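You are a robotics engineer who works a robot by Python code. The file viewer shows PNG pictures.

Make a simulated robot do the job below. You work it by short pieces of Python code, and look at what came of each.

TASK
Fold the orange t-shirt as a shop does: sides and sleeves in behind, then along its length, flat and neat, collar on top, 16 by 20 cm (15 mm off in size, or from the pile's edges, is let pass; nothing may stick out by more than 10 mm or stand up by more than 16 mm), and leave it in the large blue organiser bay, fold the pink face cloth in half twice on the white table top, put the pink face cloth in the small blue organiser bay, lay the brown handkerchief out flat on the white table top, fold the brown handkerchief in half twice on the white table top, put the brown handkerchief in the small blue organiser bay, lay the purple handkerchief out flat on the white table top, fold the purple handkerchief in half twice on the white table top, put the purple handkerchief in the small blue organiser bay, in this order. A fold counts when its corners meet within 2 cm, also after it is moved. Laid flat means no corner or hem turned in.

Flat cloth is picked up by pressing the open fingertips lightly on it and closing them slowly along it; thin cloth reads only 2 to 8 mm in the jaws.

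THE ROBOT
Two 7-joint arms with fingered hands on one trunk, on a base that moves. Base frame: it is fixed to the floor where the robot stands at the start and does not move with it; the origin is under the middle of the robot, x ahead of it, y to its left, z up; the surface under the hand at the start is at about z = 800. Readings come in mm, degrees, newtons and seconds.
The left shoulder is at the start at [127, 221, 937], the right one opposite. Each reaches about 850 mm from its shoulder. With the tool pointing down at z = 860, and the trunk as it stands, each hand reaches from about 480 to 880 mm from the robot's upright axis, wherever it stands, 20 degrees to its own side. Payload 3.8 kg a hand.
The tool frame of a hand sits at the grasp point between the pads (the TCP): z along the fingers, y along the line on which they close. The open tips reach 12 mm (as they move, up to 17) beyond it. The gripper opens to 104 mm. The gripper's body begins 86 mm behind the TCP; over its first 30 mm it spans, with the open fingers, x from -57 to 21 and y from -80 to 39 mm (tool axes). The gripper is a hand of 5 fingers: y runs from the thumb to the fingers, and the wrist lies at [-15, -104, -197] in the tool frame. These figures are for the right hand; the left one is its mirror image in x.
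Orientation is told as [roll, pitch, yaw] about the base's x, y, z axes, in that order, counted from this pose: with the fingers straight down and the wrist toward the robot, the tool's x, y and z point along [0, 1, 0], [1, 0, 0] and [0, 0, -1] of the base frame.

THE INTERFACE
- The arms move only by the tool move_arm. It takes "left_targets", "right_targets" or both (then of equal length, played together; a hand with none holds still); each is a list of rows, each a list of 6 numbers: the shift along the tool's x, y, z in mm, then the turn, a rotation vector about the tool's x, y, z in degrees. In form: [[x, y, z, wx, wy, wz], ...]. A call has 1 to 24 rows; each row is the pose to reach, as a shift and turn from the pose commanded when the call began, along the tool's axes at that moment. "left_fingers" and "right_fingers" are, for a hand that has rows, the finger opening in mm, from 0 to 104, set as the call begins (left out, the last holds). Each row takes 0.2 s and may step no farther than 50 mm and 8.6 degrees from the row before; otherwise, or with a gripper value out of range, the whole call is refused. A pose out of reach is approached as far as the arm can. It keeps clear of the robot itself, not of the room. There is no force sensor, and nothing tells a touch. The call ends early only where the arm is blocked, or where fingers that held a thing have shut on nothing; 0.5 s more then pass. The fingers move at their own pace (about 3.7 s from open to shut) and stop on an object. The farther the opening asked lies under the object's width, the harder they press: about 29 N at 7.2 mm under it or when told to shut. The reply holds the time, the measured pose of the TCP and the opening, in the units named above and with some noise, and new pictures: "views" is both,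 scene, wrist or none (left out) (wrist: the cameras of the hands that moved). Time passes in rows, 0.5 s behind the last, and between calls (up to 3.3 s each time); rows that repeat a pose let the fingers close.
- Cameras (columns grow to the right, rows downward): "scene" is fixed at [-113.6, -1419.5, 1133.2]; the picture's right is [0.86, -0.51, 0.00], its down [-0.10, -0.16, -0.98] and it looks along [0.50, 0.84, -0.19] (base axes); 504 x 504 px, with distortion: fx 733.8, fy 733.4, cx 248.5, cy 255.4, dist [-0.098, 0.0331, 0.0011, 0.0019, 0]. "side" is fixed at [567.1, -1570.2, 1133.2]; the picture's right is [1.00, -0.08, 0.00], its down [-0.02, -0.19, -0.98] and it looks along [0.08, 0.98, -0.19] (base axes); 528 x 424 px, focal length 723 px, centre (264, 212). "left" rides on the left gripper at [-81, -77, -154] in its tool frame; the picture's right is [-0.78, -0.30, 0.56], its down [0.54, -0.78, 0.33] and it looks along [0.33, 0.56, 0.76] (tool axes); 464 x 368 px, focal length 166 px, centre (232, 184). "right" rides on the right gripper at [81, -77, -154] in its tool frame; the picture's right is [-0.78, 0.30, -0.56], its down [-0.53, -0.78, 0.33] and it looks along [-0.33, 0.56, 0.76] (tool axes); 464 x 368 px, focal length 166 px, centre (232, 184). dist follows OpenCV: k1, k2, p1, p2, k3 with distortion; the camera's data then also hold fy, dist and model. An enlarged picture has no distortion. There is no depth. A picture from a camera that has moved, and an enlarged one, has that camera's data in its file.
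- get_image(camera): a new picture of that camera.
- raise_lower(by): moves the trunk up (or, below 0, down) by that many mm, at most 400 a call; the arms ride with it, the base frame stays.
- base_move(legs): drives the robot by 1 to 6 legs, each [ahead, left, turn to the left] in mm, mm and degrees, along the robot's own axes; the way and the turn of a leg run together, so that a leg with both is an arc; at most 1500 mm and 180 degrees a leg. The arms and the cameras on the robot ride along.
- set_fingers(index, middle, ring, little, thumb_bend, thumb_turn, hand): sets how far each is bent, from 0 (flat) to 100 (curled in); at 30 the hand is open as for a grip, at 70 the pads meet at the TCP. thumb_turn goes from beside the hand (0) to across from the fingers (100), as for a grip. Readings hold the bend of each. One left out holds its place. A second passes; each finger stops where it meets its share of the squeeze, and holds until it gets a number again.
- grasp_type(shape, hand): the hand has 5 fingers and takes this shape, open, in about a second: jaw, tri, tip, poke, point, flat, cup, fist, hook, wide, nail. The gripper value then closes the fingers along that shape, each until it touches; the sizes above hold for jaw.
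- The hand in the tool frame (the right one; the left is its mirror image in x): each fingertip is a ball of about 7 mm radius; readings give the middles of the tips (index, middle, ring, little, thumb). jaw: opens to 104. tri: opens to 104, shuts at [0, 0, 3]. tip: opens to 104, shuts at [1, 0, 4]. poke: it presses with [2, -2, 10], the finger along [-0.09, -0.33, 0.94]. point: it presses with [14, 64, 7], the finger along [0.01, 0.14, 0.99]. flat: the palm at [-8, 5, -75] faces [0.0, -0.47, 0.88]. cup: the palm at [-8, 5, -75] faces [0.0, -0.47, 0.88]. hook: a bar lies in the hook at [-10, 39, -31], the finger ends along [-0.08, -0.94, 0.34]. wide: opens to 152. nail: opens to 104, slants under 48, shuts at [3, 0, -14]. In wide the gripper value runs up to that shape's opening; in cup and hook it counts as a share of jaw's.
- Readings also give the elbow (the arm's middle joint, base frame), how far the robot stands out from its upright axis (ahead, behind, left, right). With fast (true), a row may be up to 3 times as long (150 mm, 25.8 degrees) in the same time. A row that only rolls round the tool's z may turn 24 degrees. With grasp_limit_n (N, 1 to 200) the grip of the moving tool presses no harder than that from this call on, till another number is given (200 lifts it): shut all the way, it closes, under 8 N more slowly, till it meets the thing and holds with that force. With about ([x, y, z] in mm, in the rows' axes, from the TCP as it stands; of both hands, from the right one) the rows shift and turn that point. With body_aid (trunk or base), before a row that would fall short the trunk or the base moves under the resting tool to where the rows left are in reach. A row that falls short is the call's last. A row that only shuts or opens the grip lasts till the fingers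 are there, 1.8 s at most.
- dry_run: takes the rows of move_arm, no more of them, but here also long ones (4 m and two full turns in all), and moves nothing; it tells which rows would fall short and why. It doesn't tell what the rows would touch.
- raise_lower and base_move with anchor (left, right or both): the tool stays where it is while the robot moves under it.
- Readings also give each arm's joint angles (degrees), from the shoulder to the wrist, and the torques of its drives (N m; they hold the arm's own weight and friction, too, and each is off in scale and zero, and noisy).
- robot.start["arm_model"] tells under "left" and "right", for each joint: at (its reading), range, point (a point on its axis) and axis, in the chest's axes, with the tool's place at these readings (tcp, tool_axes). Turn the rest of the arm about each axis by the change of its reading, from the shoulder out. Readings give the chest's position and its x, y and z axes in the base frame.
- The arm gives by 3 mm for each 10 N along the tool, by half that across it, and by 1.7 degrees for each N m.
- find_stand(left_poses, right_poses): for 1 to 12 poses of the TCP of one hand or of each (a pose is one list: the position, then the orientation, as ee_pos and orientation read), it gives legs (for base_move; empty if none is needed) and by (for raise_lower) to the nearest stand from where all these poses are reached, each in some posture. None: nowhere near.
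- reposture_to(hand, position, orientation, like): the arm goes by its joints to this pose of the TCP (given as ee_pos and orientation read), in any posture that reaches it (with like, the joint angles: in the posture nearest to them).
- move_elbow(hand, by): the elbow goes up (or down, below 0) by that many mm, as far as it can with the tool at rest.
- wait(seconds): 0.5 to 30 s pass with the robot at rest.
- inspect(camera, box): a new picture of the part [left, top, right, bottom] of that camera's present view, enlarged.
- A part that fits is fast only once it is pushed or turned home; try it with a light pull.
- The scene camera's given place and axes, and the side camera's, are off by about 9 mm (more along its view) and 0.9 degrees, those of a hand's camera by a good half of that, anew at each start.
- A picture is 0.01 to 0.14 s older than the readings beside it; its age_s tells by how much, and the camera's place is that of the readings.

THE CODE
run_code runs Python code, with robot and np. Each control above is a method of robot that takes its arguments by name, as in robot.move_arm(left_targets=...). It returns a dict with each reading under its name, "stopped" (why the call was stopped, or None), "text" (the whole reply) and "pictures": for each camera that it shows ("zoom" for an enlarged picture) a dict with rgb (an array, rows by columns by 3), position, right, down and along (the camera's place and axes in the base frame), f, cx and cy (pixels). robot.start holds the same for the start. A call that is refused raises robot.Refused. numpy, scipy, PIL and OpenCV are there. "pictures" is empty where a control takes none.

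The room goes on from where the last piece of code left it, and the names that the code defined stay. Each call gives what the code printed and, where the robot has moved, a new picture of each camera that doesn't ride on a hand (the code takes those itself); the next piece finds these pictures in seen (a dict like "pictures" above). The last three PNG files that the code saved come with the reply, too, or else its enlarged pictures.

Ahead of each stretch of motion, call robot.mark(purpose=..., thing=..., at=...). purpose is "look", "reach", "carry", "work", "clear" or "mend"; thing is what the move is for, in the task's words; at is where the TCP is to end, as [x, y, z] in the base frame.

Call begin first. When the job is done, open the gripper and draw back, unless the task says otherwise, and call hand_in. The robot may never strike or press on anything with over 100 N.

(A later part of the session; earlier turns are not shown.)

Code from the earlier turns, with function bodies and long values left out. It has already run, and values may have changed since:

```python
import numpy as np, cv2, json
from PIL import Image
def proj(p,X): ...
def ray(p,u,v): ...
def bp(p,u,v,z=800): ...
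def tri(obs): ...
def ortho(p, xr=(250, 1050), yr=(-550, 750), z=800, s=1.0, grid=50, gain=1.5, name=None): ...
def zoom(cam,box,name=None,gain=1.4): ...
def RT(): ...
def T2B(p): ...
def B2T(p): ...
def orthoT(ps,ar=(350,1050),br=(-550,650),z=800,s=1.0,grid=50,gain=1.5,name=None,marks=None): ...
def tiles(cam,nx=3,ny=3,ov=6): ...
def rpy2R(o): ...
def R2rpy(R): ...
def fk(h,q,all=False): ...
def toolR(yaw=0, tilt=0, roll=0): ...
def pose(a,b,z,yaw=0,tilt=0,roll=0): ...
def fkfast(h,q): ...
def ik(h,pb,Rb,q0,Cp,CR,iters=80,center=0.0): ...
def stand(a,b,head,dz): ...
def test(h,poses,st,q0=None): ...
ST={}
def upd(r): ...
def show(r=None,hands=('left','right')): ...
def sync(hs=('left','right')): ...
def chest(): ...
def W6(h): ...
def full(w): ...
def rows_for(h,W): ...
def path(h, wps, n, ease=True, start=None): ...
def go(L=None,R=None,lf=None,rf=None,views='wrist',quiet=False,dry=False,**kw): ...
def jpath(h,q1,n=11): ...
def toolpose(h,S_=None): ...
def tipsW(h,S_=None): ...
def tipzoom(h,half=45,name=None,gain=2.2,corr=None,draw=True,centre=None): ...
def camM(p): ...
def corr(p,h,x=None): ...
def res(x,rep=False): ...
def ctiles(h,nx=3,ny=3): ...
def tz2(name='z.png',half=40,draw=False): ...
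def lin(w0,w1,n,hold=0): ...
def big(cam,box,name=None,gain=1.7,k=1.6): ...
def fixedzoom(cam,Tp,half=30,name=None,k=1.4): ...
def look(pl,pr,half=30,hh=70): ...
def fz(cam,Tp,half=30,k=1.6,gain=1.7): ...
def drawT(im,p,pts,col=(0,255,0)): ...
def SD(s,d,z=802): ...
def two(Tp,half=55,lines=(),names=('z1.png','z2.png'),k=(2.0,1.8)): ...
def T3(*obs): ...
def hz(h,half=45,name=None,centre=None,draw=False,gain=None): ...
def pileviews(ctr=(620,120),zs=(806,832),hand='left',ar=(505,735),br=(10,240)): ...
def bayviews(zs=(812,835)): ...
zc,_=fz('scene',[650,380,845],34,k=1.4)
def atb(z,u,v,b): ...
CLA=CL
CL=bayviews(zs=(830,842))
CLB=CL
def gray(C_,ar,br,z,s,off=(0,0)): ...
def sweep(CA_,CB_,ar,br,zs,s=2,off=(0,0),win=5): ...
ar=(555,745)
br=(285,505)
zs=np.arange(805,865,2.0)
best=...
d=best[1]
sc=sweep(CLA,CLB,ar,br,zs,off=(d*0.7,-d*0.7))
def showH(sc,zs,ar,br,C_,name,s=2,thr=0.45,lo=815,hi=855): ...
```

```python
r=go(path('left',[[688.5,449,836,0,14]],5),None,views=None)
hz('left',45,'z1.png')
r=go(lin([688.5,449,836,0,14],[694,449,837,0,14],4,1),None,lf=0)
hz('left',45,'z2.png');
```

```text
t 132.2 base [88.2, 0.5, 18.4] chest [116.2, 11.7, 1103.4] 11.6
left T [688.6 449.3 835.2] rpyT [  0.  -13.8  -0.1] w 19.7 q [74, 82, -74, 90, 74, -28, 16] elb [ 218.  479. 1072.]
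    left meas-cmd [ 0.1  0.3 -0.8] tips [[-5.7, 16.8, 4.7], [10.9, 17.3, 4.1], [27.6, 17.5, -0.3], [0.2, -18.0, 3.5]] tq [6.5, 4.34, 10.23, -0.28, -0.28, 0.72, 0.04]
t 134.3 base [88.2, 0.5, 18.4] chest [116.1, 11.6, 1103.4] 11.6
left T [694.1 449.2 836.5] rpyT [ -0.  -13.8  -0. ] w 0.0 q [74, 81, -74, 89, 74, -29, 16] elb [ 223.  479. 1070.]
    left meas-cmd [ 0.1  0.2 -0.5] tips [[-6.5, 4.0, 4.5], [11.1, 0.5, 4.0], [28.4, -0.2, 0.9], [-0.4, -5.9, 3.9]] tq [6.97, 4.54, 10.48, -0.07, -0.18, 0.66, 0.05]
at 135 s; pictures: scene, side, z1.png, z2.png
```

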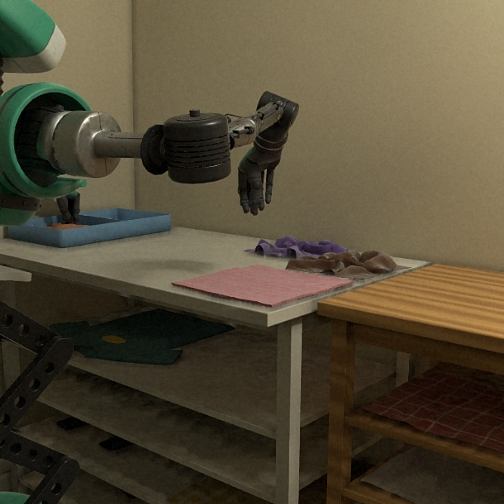

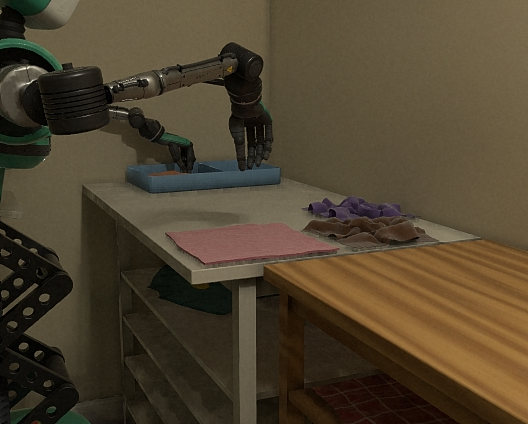

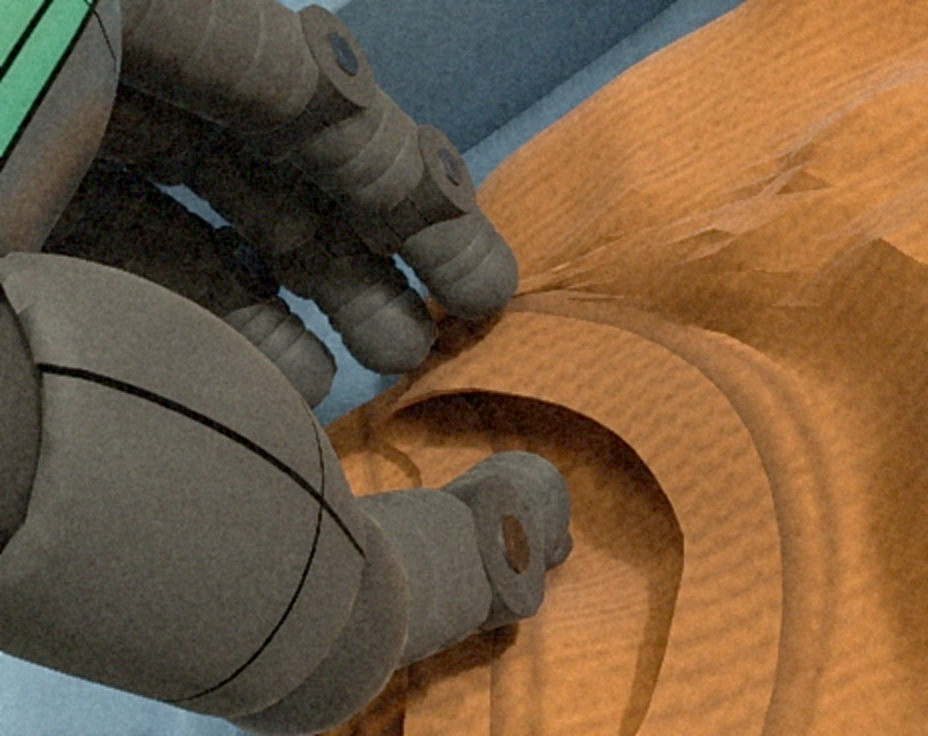

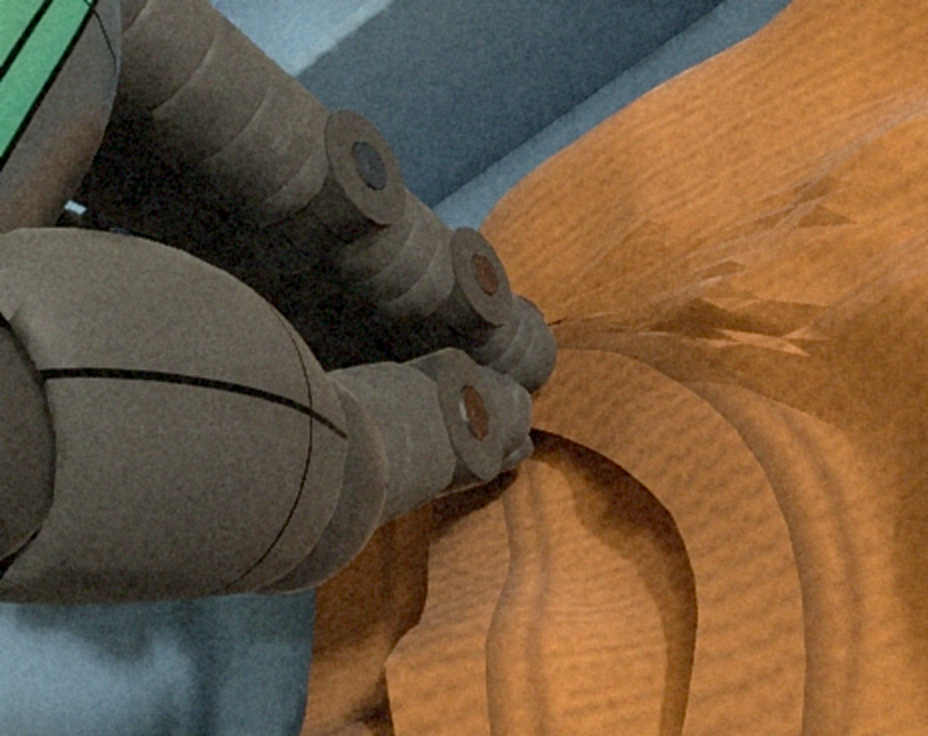

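```python
Lp=[[693,448,841,0,12],[691,447,844,0,10],[689,446,844,0,8],[688,445,842,0,7],[688,445,835,0,6],[688,445,828.5,0,6]]
r=go(Lp,None,lf=28)
hz('left',45,'z1.png')
r=go(lin([688,445,828.5,0,6],[690,445,829,0,6],5,1),None,lf=0)
hz('left',45,'z2.png');
```

```text
t 136.4 base [88.2, 0.5, 18.4] chest [116.1, 11.6, 1103.5] 11.6
left T [688.3 444.7 828.7] rpyT [ 0.1 -6.2  0. ] w 29.1 q [76, 78, -73, 86, 77, -39, 12] elb [ 238.  473. 1065.]
    left meas-cmd [ 0.3 -0.3  0.2] tips [[-6.4, 21.3, 3.5], [10.9, 21.3, 4.1], [27.6, 21.2, 0.7], [-0.5, -21.7, 3.2]] tq [7.31, 4.57, 10.03, 0.2, -0.23, 0.6, 0.04]
t 139.6 base [88.2, 0.5, 18.4] chest [116.1, 11.7, 1103.4] 11.6
left T [690.2 445.1 828.9] rpyT [ 0.1 -6.2  0. ] w 0.0 q [76, 78, -73, 85, 77, -39, 12] elb [ 240.  473. 1065.]
    left meas-cmd [ 0.2  0.1 -0.1] tips [[-6.4, 3.0, 4.6], [10.2, 1.0, 4.3], [28.5, 0.2, 1.0], [0.8, 1.2, 0.6]] tq [7.42, 3.92, 10.22, 0.14, -0.13, 0.64, 0.02]
at 140 s; pictures: scene, side, z1.png, z2.png
```

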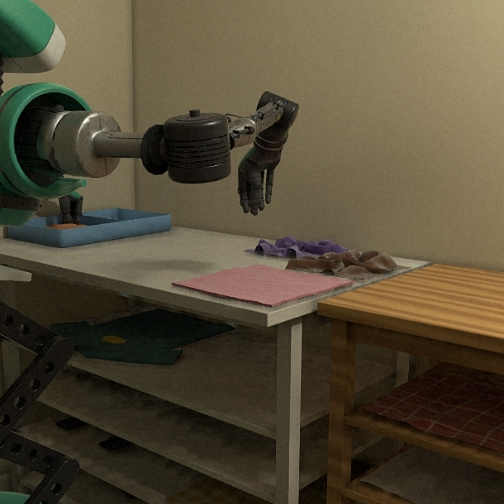

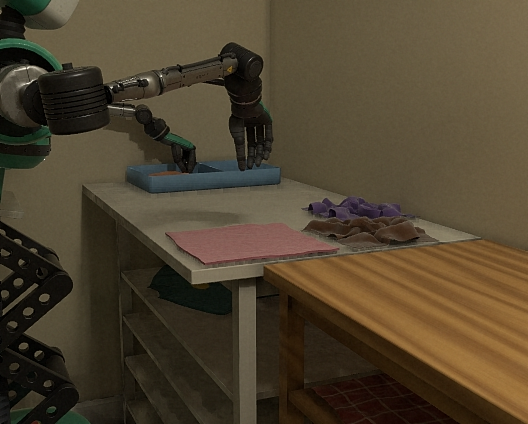

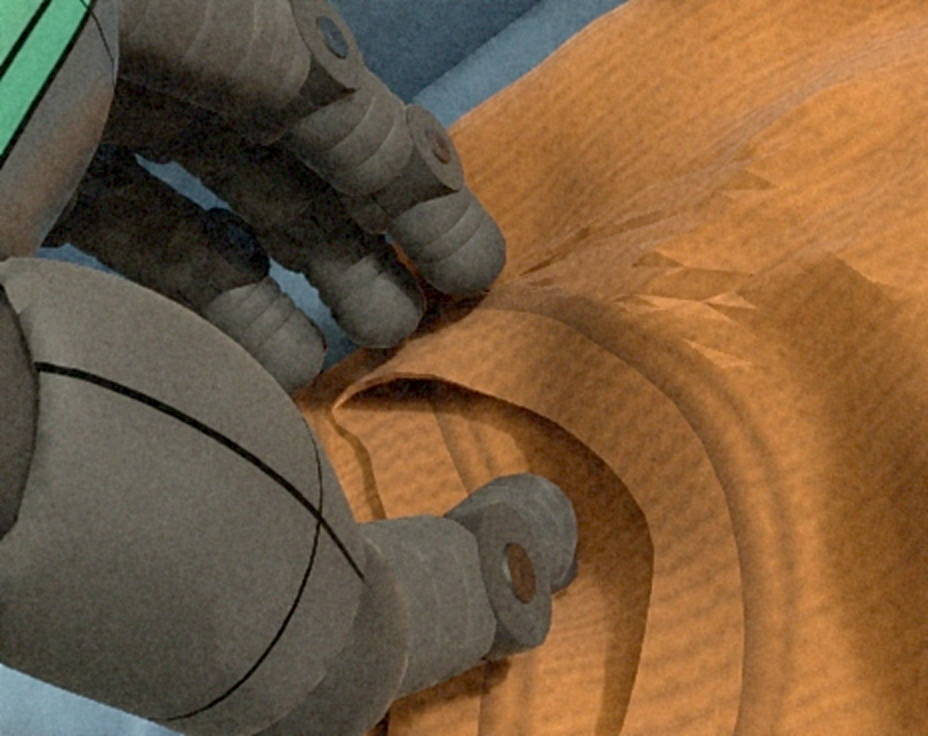

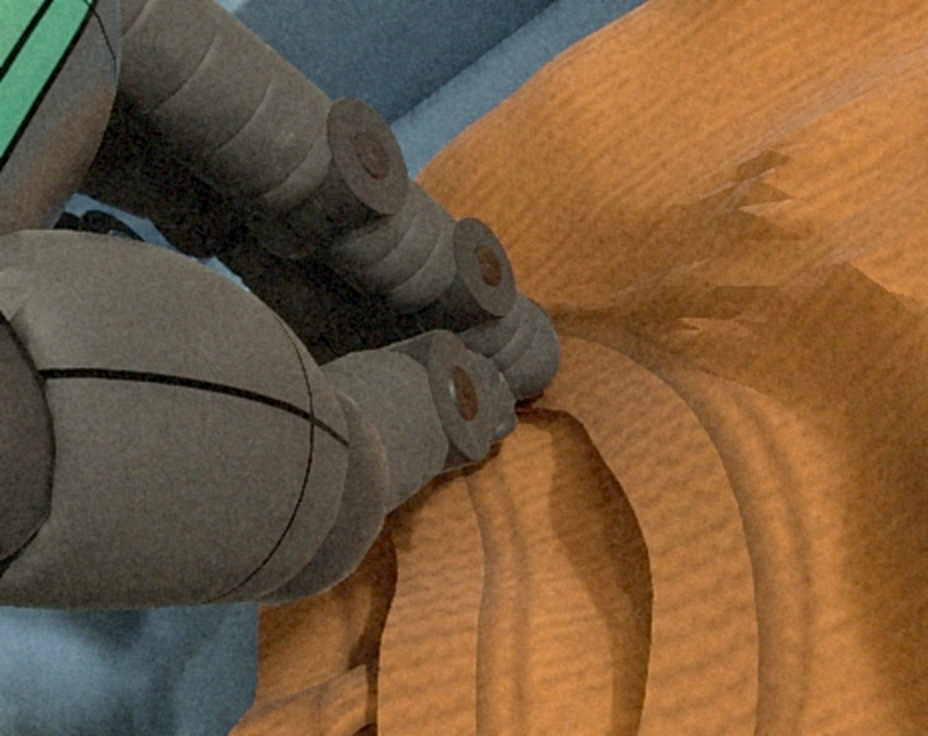

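```python
Lp=path('left',[[688,447,855,3,4],[672,458,880,40,-6],[655,467,872,90,-18]],16)
go(Lp,None,dry=True)
test('left',[pose(*w) for w in [[672,458,880,40,-6],[655,467,872,90,-18],[655,467,832,90,-18],[650,478,838,90,-18]]],chest(),q0=ST['left_joint angles'])
```

```text
every row is in reach
left fingertips at the last pose, as now bent (base frame): [[473.0, 659.0, 867.0], [458.0, 651.0, 868.0], [441.0, 645.0, 871.0], [425.0, 646.0, 884.0], [466.0, 655.0, 871.0]]
l [672. 458. 880.] err 0 0 [ 85.  71. -70.  85.  59. -75.  56.] elbow [ 273.  461. 1071.]
l [655. 467. 872.] err 0 0 [ 87.  63. -68.  71.  62. -98.  95.] elbow [ 312.  439. 1065.]
l [655. 467. 832.] err 0 0 [ 83.  62. -69.  70.  62. -93.  96.] elbow [ 311.  438. 1053.]
l [650. 478. 838.] err 0 0 [ 83.  64. -69.  70.  62. -93.  95.] elbow [ 306.  442. 1056.]
at 140 s; pictures: scene, side
```

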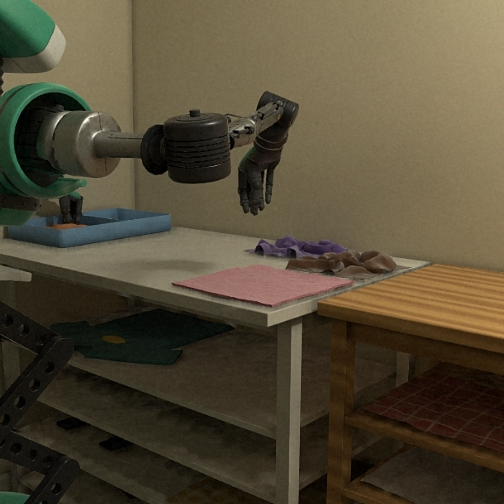

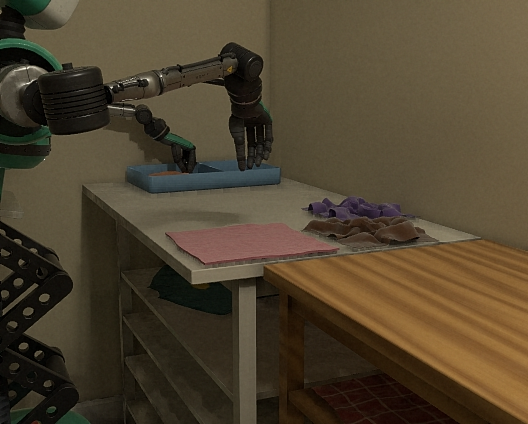

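```python
robot.mark(purpose='mend',thing='orange t-shirt',at=list(T2B([655,467,833])))
Lp=[[690,445,830.5,0,6],[690,445,835,0,6]]+list(path('left',[[688,447,858,6,4],[672,458,882,42,-6],[655,465,878,90,-18]],17,start=[690,445,835,0,6]))
r=go(Lp,None,lf=20)
CL=bayviews(zs=(825,836)); hz('left',62,'z2.png',centre=[650,460,835]); CLC=CL
```

```text
t 143.8 base [88.2, 0.5, 18.4] chest [116.2, 11.7, 1103.4] 11.6
left T [655.1 465.  877.7] rpyT [-0.1 18.1 89.9] w 19.8 q [89, 63, -71, 71, 63, -98, 95] elb [ 311.  441. 1070.]
    left meas-cmd [ 0.1 -0.  -0.3] tips [[-6.0, 16.4, 4.8], [10.6, 17.2, 4.2], [27.3, 16.7, 0.0], [-0.5, -18.1, 3.6]] tq [8.71, 1.52, 8.65, 0.3, -0.53, 0.03, -0.03]
[ 737.16735603  442.19203847 1047.62455819]
at 144 s; pictures: scene, side, z1.png, z2.png
```

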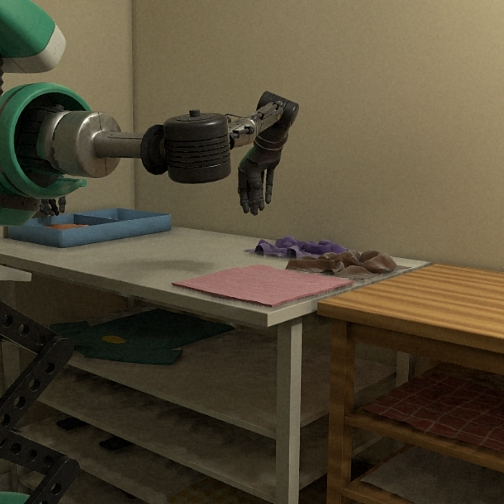

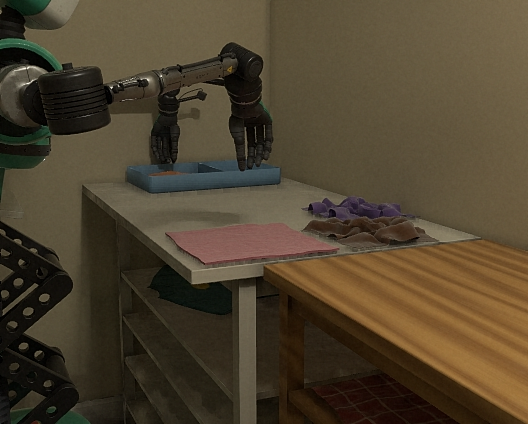

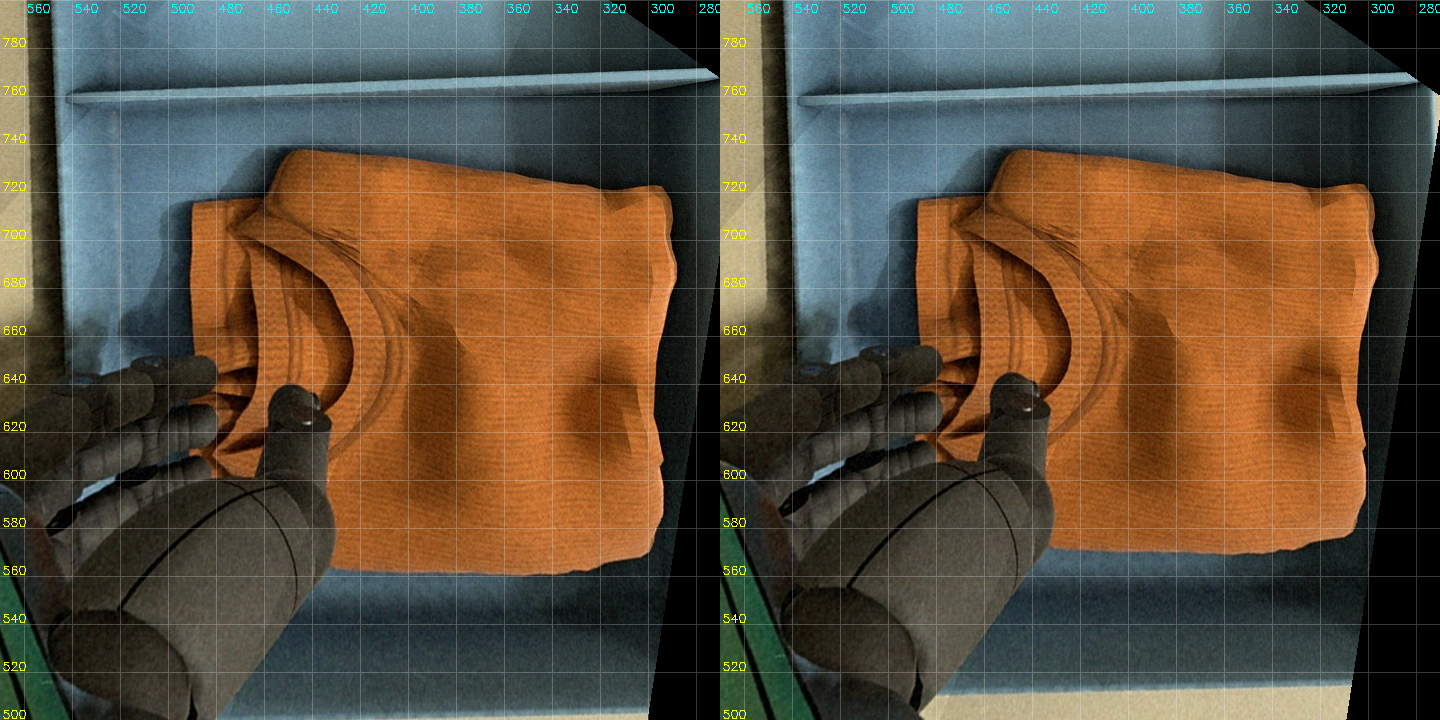

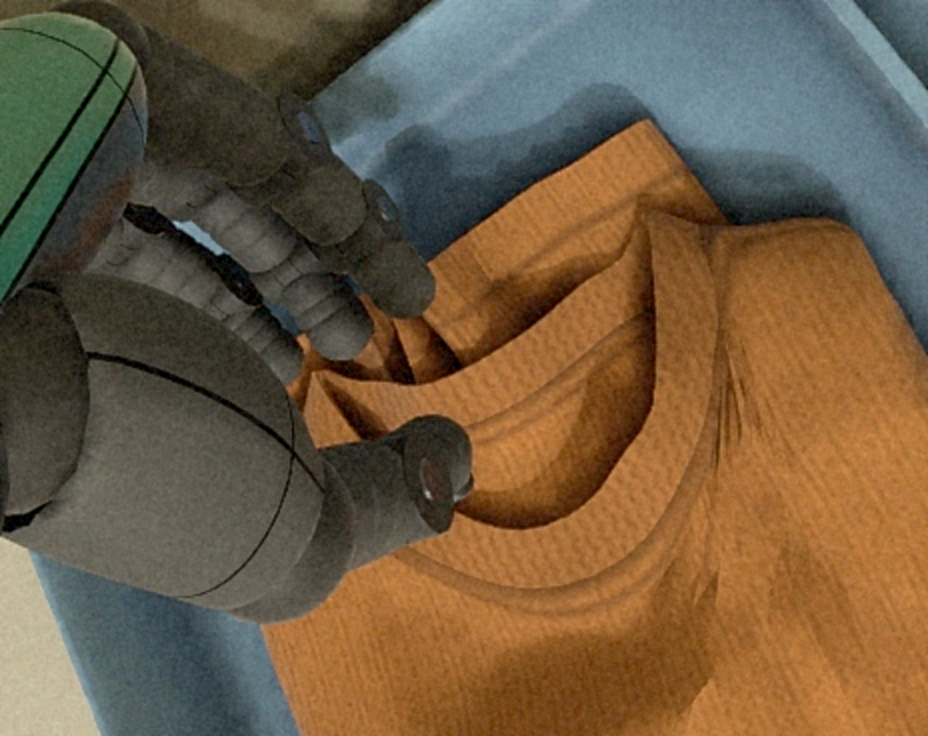

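```python
r=go(path('left',[[655,461,831,90,-18]],5),None,views=None)
hz('left',45,'z1.png')
r=go(lin([655,461,831,90,-18],[655,454,832.5,90,-20],4,1),None,lf=0)
hz('left',45,'z2.png');
```

```text
t 145.3 base [88.2, 0.5, 18.4] chest [116.1, 11.5, 1103.4] 11.6
left T [655.3 461.3 831. ] rpyT [-0.1 18.1 89.8] w 19.8 q [84, 62, -71, 71, 63, -92, 97] elb [ 311.  438. 1056.]
    left meas-cmd [0.3 0.3 0. ] tips [[-6.0, 16.4, 4.8], [10.6, 17.2, 4.2], [27.3, 16.7, 0.0], [-0.5, -18.1, 3.6]] tq [8.32, 2.45, 7.99, 0.48, -0.62, 0.01, 0.02]
t 146.9 base [88.2, 0.5, 18.4] chest [116.2, 11.7, 1103.4] 11.6
left T [655.4 454.5 832.5] rpyT [-0.  19.8 89.8] w 0.0 q [84, 62, -71, 71, 64, -93, 97] elb [ 311.  439. 1055.]
    left meas-cmd [0.4 0.5 0. ] tips [[-7.4, 4.9, 4.9], [12.1, 3.0, 5.4], [27.3, -0.8, 1.5], [1.4, -8.2, 5.0]] tq [9.21, 2.41, 8.58, 0.32, -0.47, -0.02, 0.02]
at 147 s; pictures: scene, side, z1.png, z2.png
```

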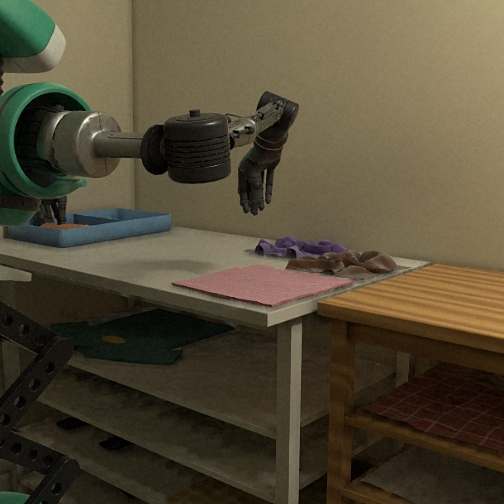

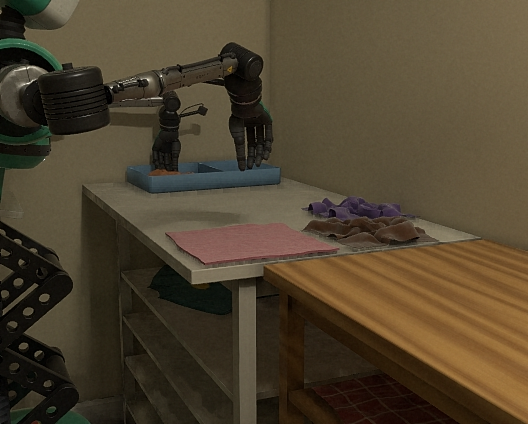

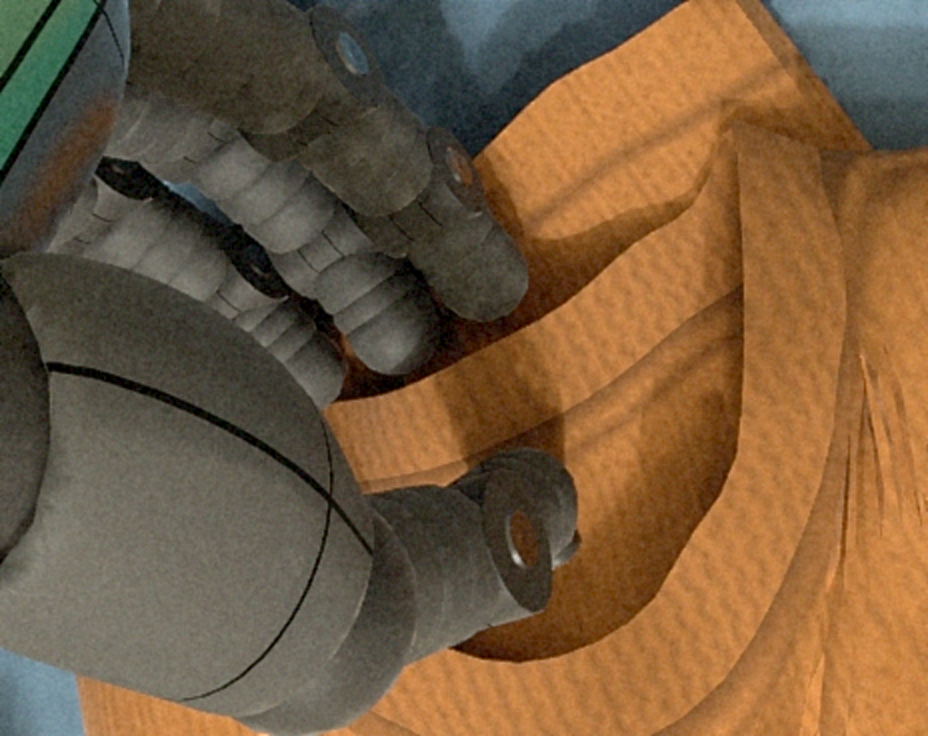

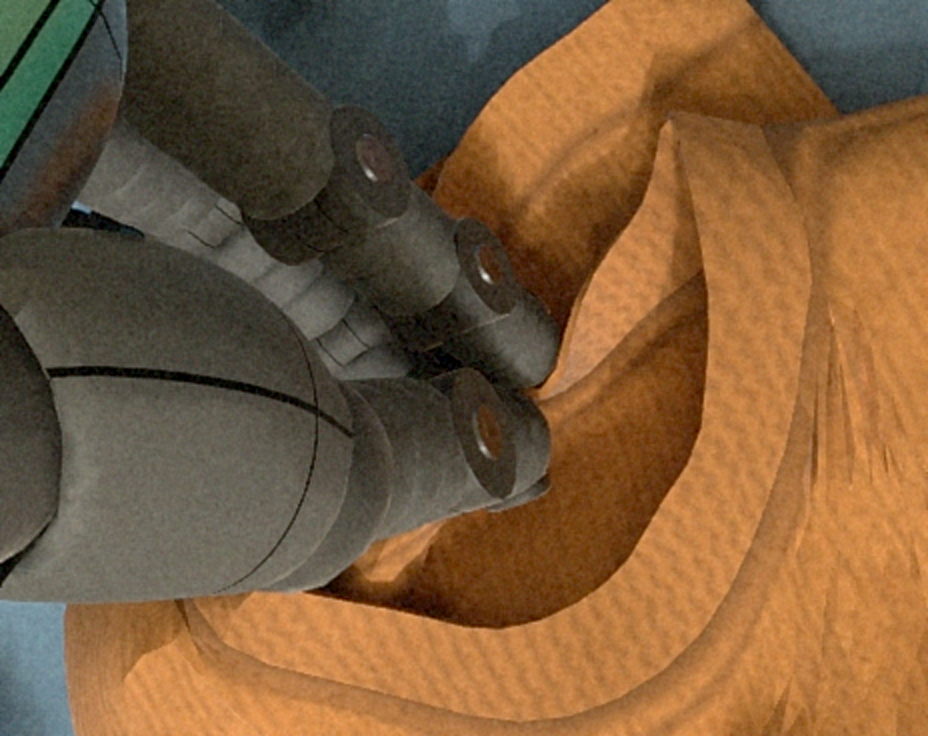

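```python
print(W6('left'),W6('right'))
```

```text
[655.  454.  832.5  90.  -20.    0. ] [ 560. -340.  950.   60.   -0.    0.]
at 147 s; pictures: none, as the robot has not moved
```

```python
z,im=hz('left',60,name='z0.png')
C_=bayviews()
zz=two((650,420,835),half=45,names=('z2.png','z3.png'))
a=np.array(Image.open('z2.png'));b=np.array(Image.open('z3.png'))
print(a.shape,b.shape)
h=min(a.shape[0],b.shape[0])
Image.fromarray(np.hstack([a[:h],b[:h]])).save('z2.png')
Image.open('z0.png').save('z0.png'); Image.open('z1.png').save('z1.png')
```

```text
[ 737.52633801  436.4493423  1002.85703623]
(848, 1056, 3) (907, 907, 3)
at 147 s; pictures: z2.png, z0.png, z1.png
```

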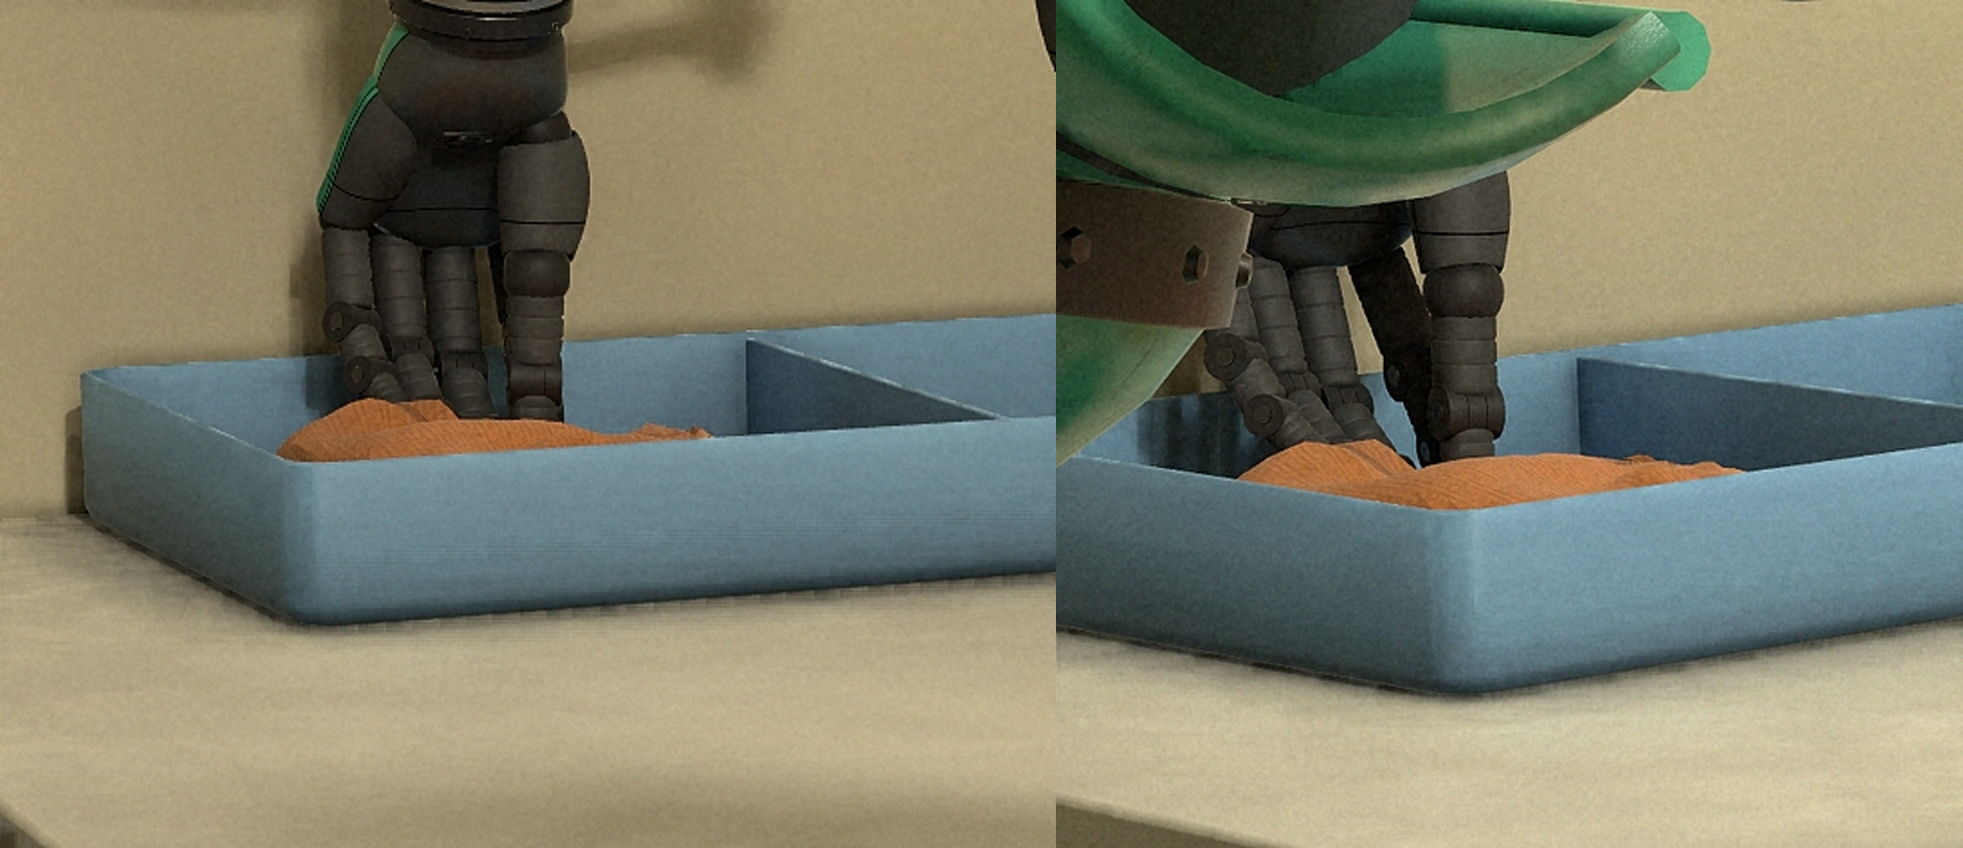

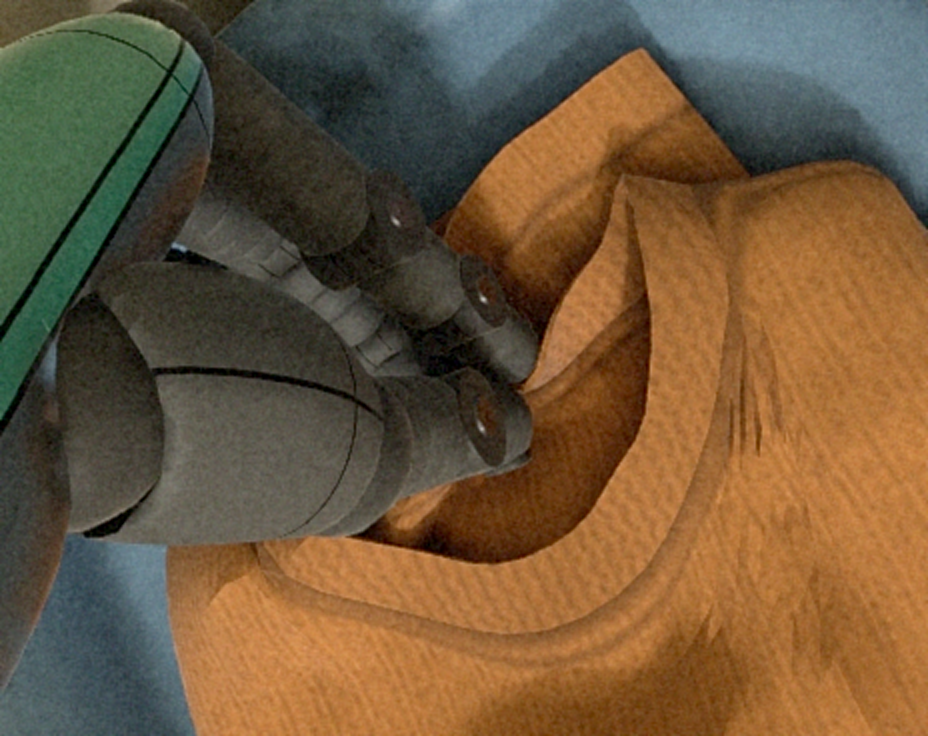

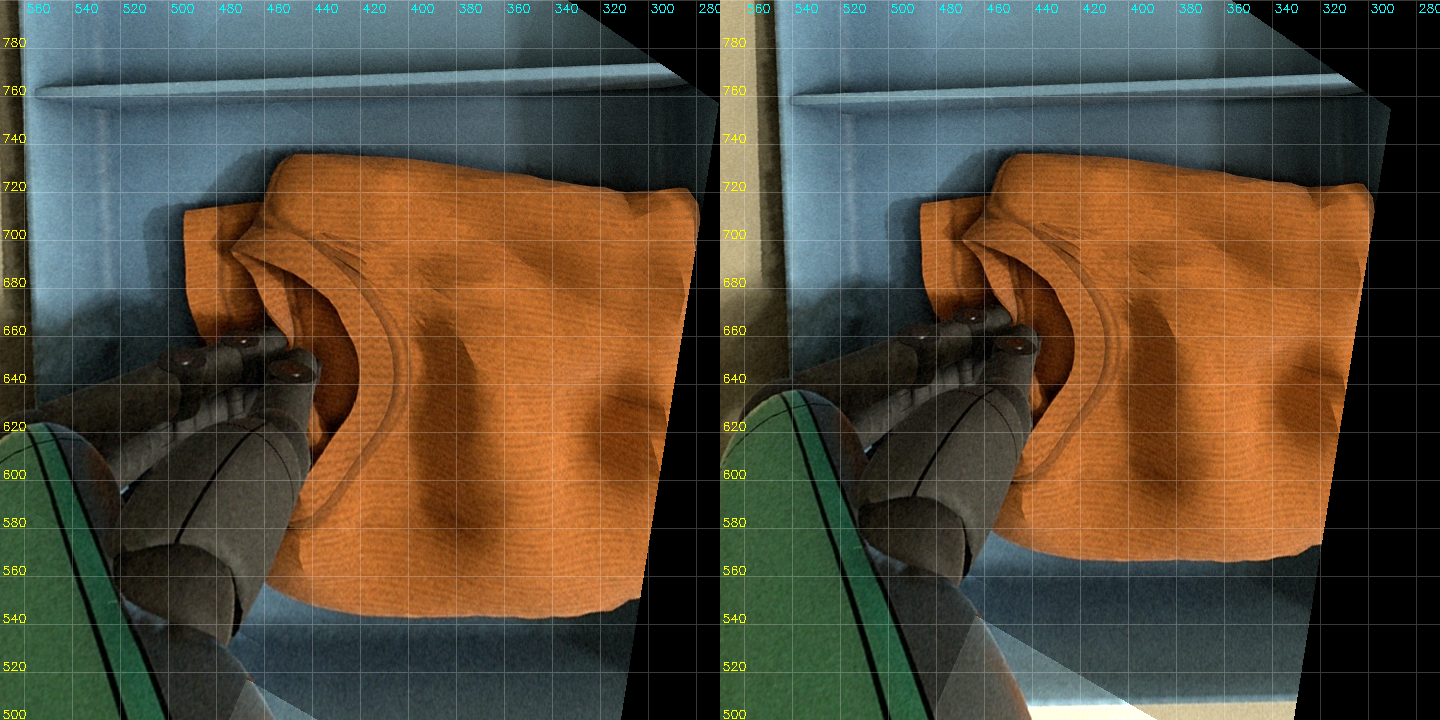

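```python
robot.mark(purpose="work",thing="orange t-shirt",at=T2B([648,474,838]).tolist())
r=go(L=path('left',[[653,460,837,90,-20,0],[648,474,838,90,-20,0]],6))
z,im=hz('left',60,name='z0.png')
C_=bayviews()
zz=two((650,420,835),half=45,names=('z2.png','z3.png'))
a=np.array(Image.open('z2.png'));b=np.array(Image.open('z3.png'))
h=min(a.shape[0],b.shape[0])
Image.fromarray(np.hstack([a[:h],b[:h]])).save('z2.png')
Image.open('z0.png').save('z0.png'); Image.open('z1.png').save('z1.png')
```

```text
t 148.5 base [88.2, 0.5, 18.4] chest [116.2, 11.7, 1103.4] 11.6
left T [647.9 474.2 837.1] rpyT [ 0.1 19.8 89.9] w 0.0 q [84, 64, -70, 70, 64, -92, 95] elb [ 303.  444. 1058.]
    left meas-cmd [-0.1  0.2 -0.9] tips [[-7.5, -0.2, 2.6], [12.1, 3.0, 5.4], [27.3, -0.8, 1.5], [2.5, 2.7, 0.9]] tq [8.58, 3.38, 8.79, 0.75, -0.63, 0.04, -0.01]
[ 730.19403542  456.3182538  1007.65592305]
at 149 s; pictures: scene, side, z2.png, z0.png, z1.png
```

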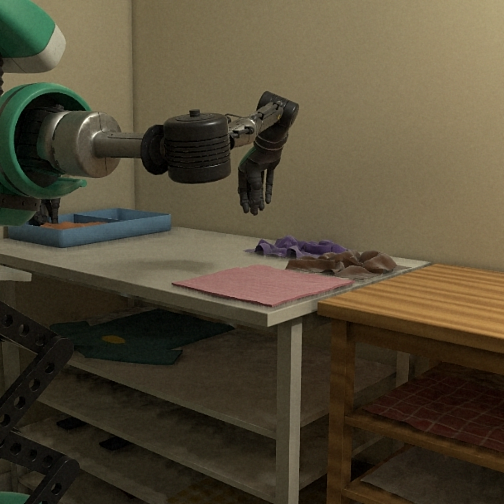

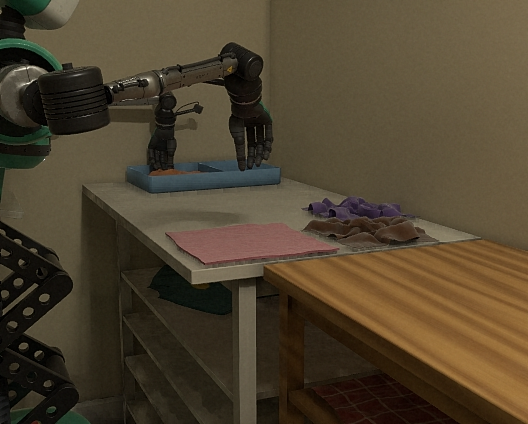

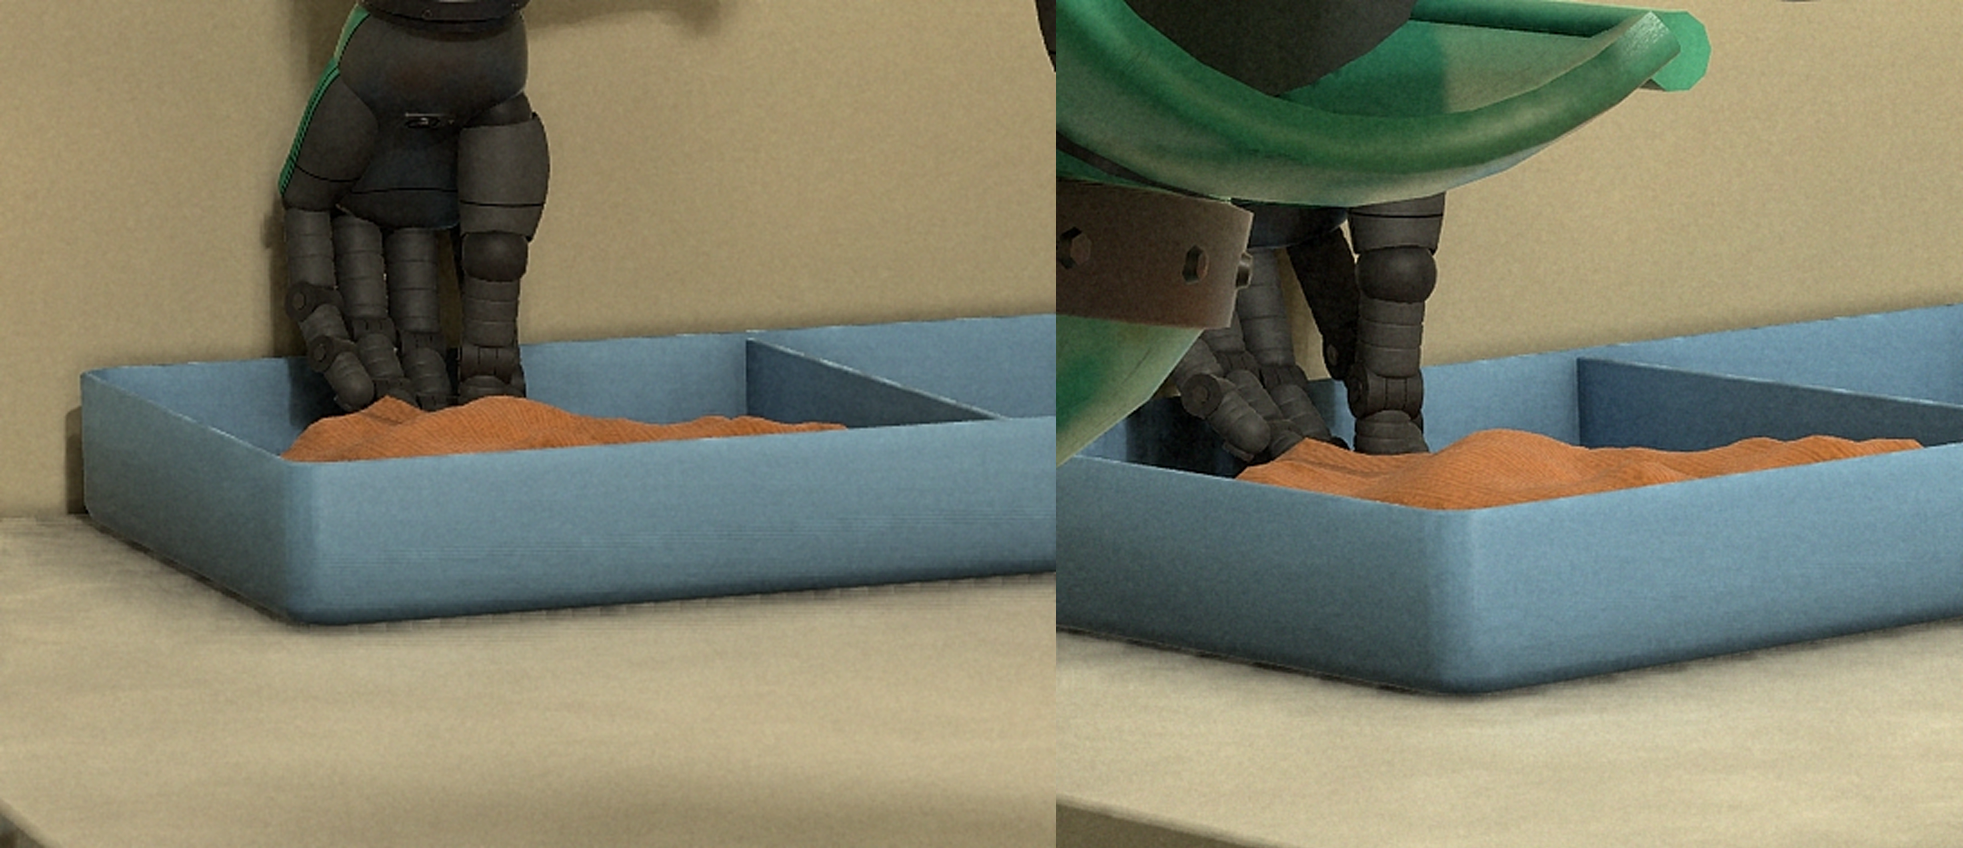

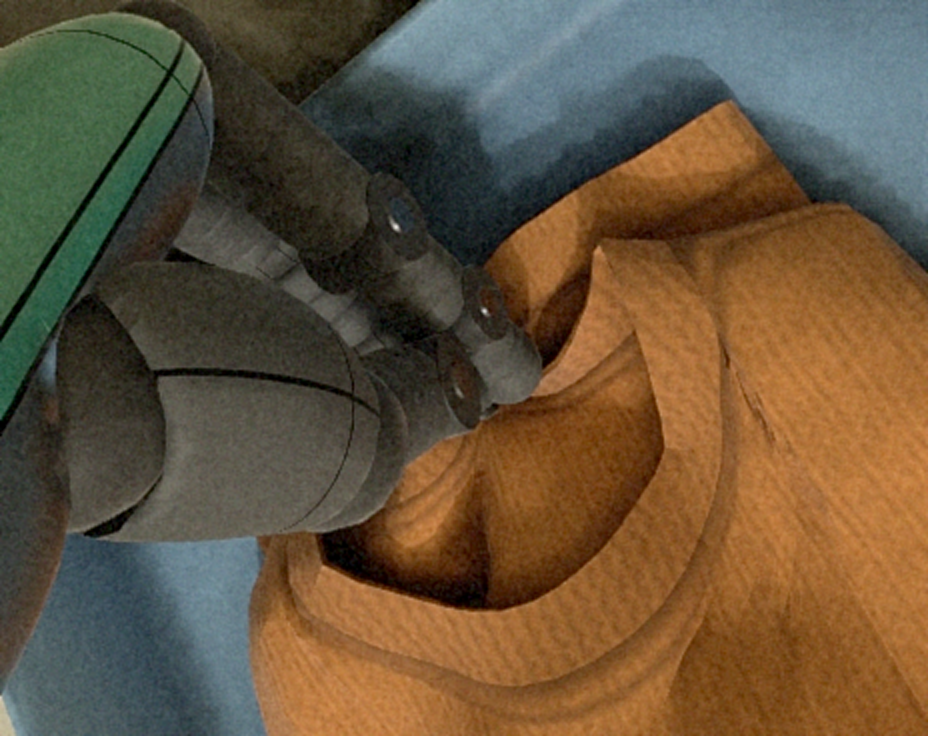

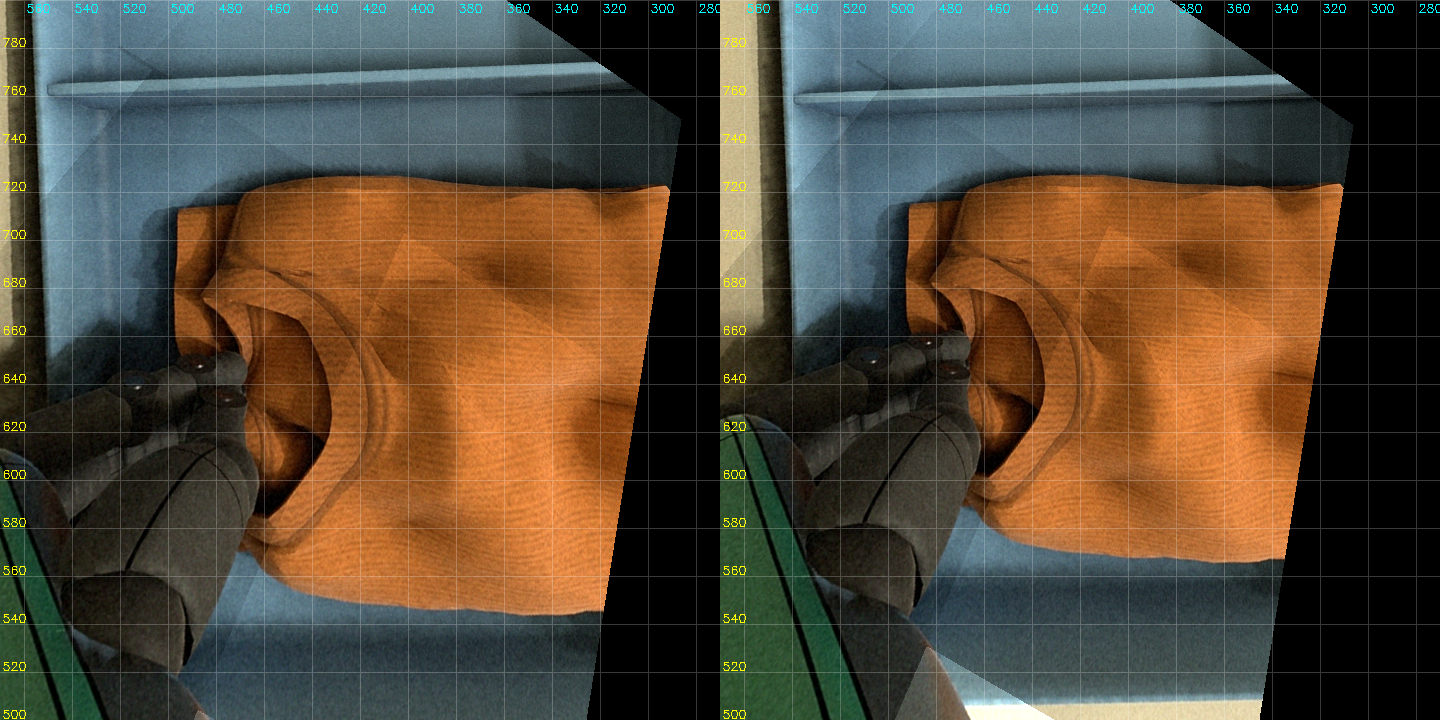

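```python
zs,zc=zz
for P in [(720,300,840),(720,300,850),(725,460,830),(725,460,840),(725,400,840),(620,370,850),(620,370,840),(595,470,840),(566,310,840),(566,400,830),(640,310,850)]:
    print(P,np.round(proj(zs,T2B(P))),np.round(proj(zc,T2B(P))))
```

```text
(720, 300, 840) [862. 444.] [917. 457.]
(720, 300, 850) [861. 412.] [916. 422.]
(725, 460, 830) [715. 412.] [588. 437.]
(725, 460, 840) [714. 382.] [587. 404.]
(725, 400, 840) [773. 404.] [712. 422.]
(620, 370, 850) [485. 403.] [472. 436.]
(620, 370, 840) [486. 434.] [473. 471.]
(595, 470, 840) [325. 400.] [190. 446.]
(566, 310, 840) [371. 469.] [440. 515.]
(566, 400, 830) [295. 464.] [246. 517.]
(640, 310, 850) [604. 423.] [664. 449.]
at 149 s; pictures: none, as the robot has not moved
```

```python
robot.mark(purpose="clear",thing="orange t-shirt",at=T2B([590,410,945]).tolist())
W=lin([648,474,838,90,-20,0],[648,474,839,90,-20,0],3)+list(path('left',[[648,479,850,90,-16,0],[642,472,885,90,-14,0]],5,start=[648,474,839,90,-20,0]))
r=go(L=W,lf=24)
C1=ctiles('left')
r=go(L=path('left',[[620,440,925,90,-18,0],[590,410,945,90,-20,0]],6))
C2=bayviews()
Image.fromarray(np.hstack([orthoT(C1,ar=(500,800),br=(270,570),s=2.4,z=z,grid=20,gain=2.2) for z in (812,835)])).save('z0.png')
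zz=two((650,420,835),half=45,names=('z2.png','z3.png'))
a=np.array(Image.open('z2.png'));b=np.array(Image.open('z3.png'))
h=min(a.shape[0],b.shape[0])
Image.fromarray(np.hstack([a[:h],b[:h]])).save('z2.png')
Image.open('z0.png').save('z0.png'); Image.open('z1.png').save('z1.png')
```

```text
t 151.3 base [88.2, 0.5, 18.4] chest [116.2, 11.6, 1103.4] 11.6
left T [642.1 471.8 884.7] rpyT [-0.2 13.9 89.9] w 25.8 q [87, 66, -69, 77, 59, -100, 97] elb [ 300.  448. 1070.]
    left meas-cmd [ 0.1 -0.2 -0.3] tips [[-5.4, 19.1, 4.2], [10.6, 18.6, 2.9], [26.6, 20.2, 0.0], [-0.2, -20.0, 3.0]] tq [8.51, 2.05, 9.09, 0.38, -0.67, -0.06, 0.02]
t 153.1 base [88.2, 0.5, 18.4] chest [116.2, 11.8, 1103.4] 11.6
left T [589.9 409.8 945.1] rpyT [ 0.2 20.1 90.2] w 25.8 q [91, 73, -66, 94, 71, -110, 106] elb [ 268.  464. 1087.]
    left meas-cmd [-0.1 -0.2  0.1] tips [[-5.4, 19.1, 4.2], [10.6, 18.6, 2.9], [26.6, 20.2, 0.0], [-0.2, -20.0, 3.0]] tq [7.9, 1.31, 9.2, 0.03, -0.53, -0.15, -0.01]
[ 672.89013301  393.44290736 1115.24509789]
at 153 s; pictures: scene, side, z2.png, z0.png, z1.png
```

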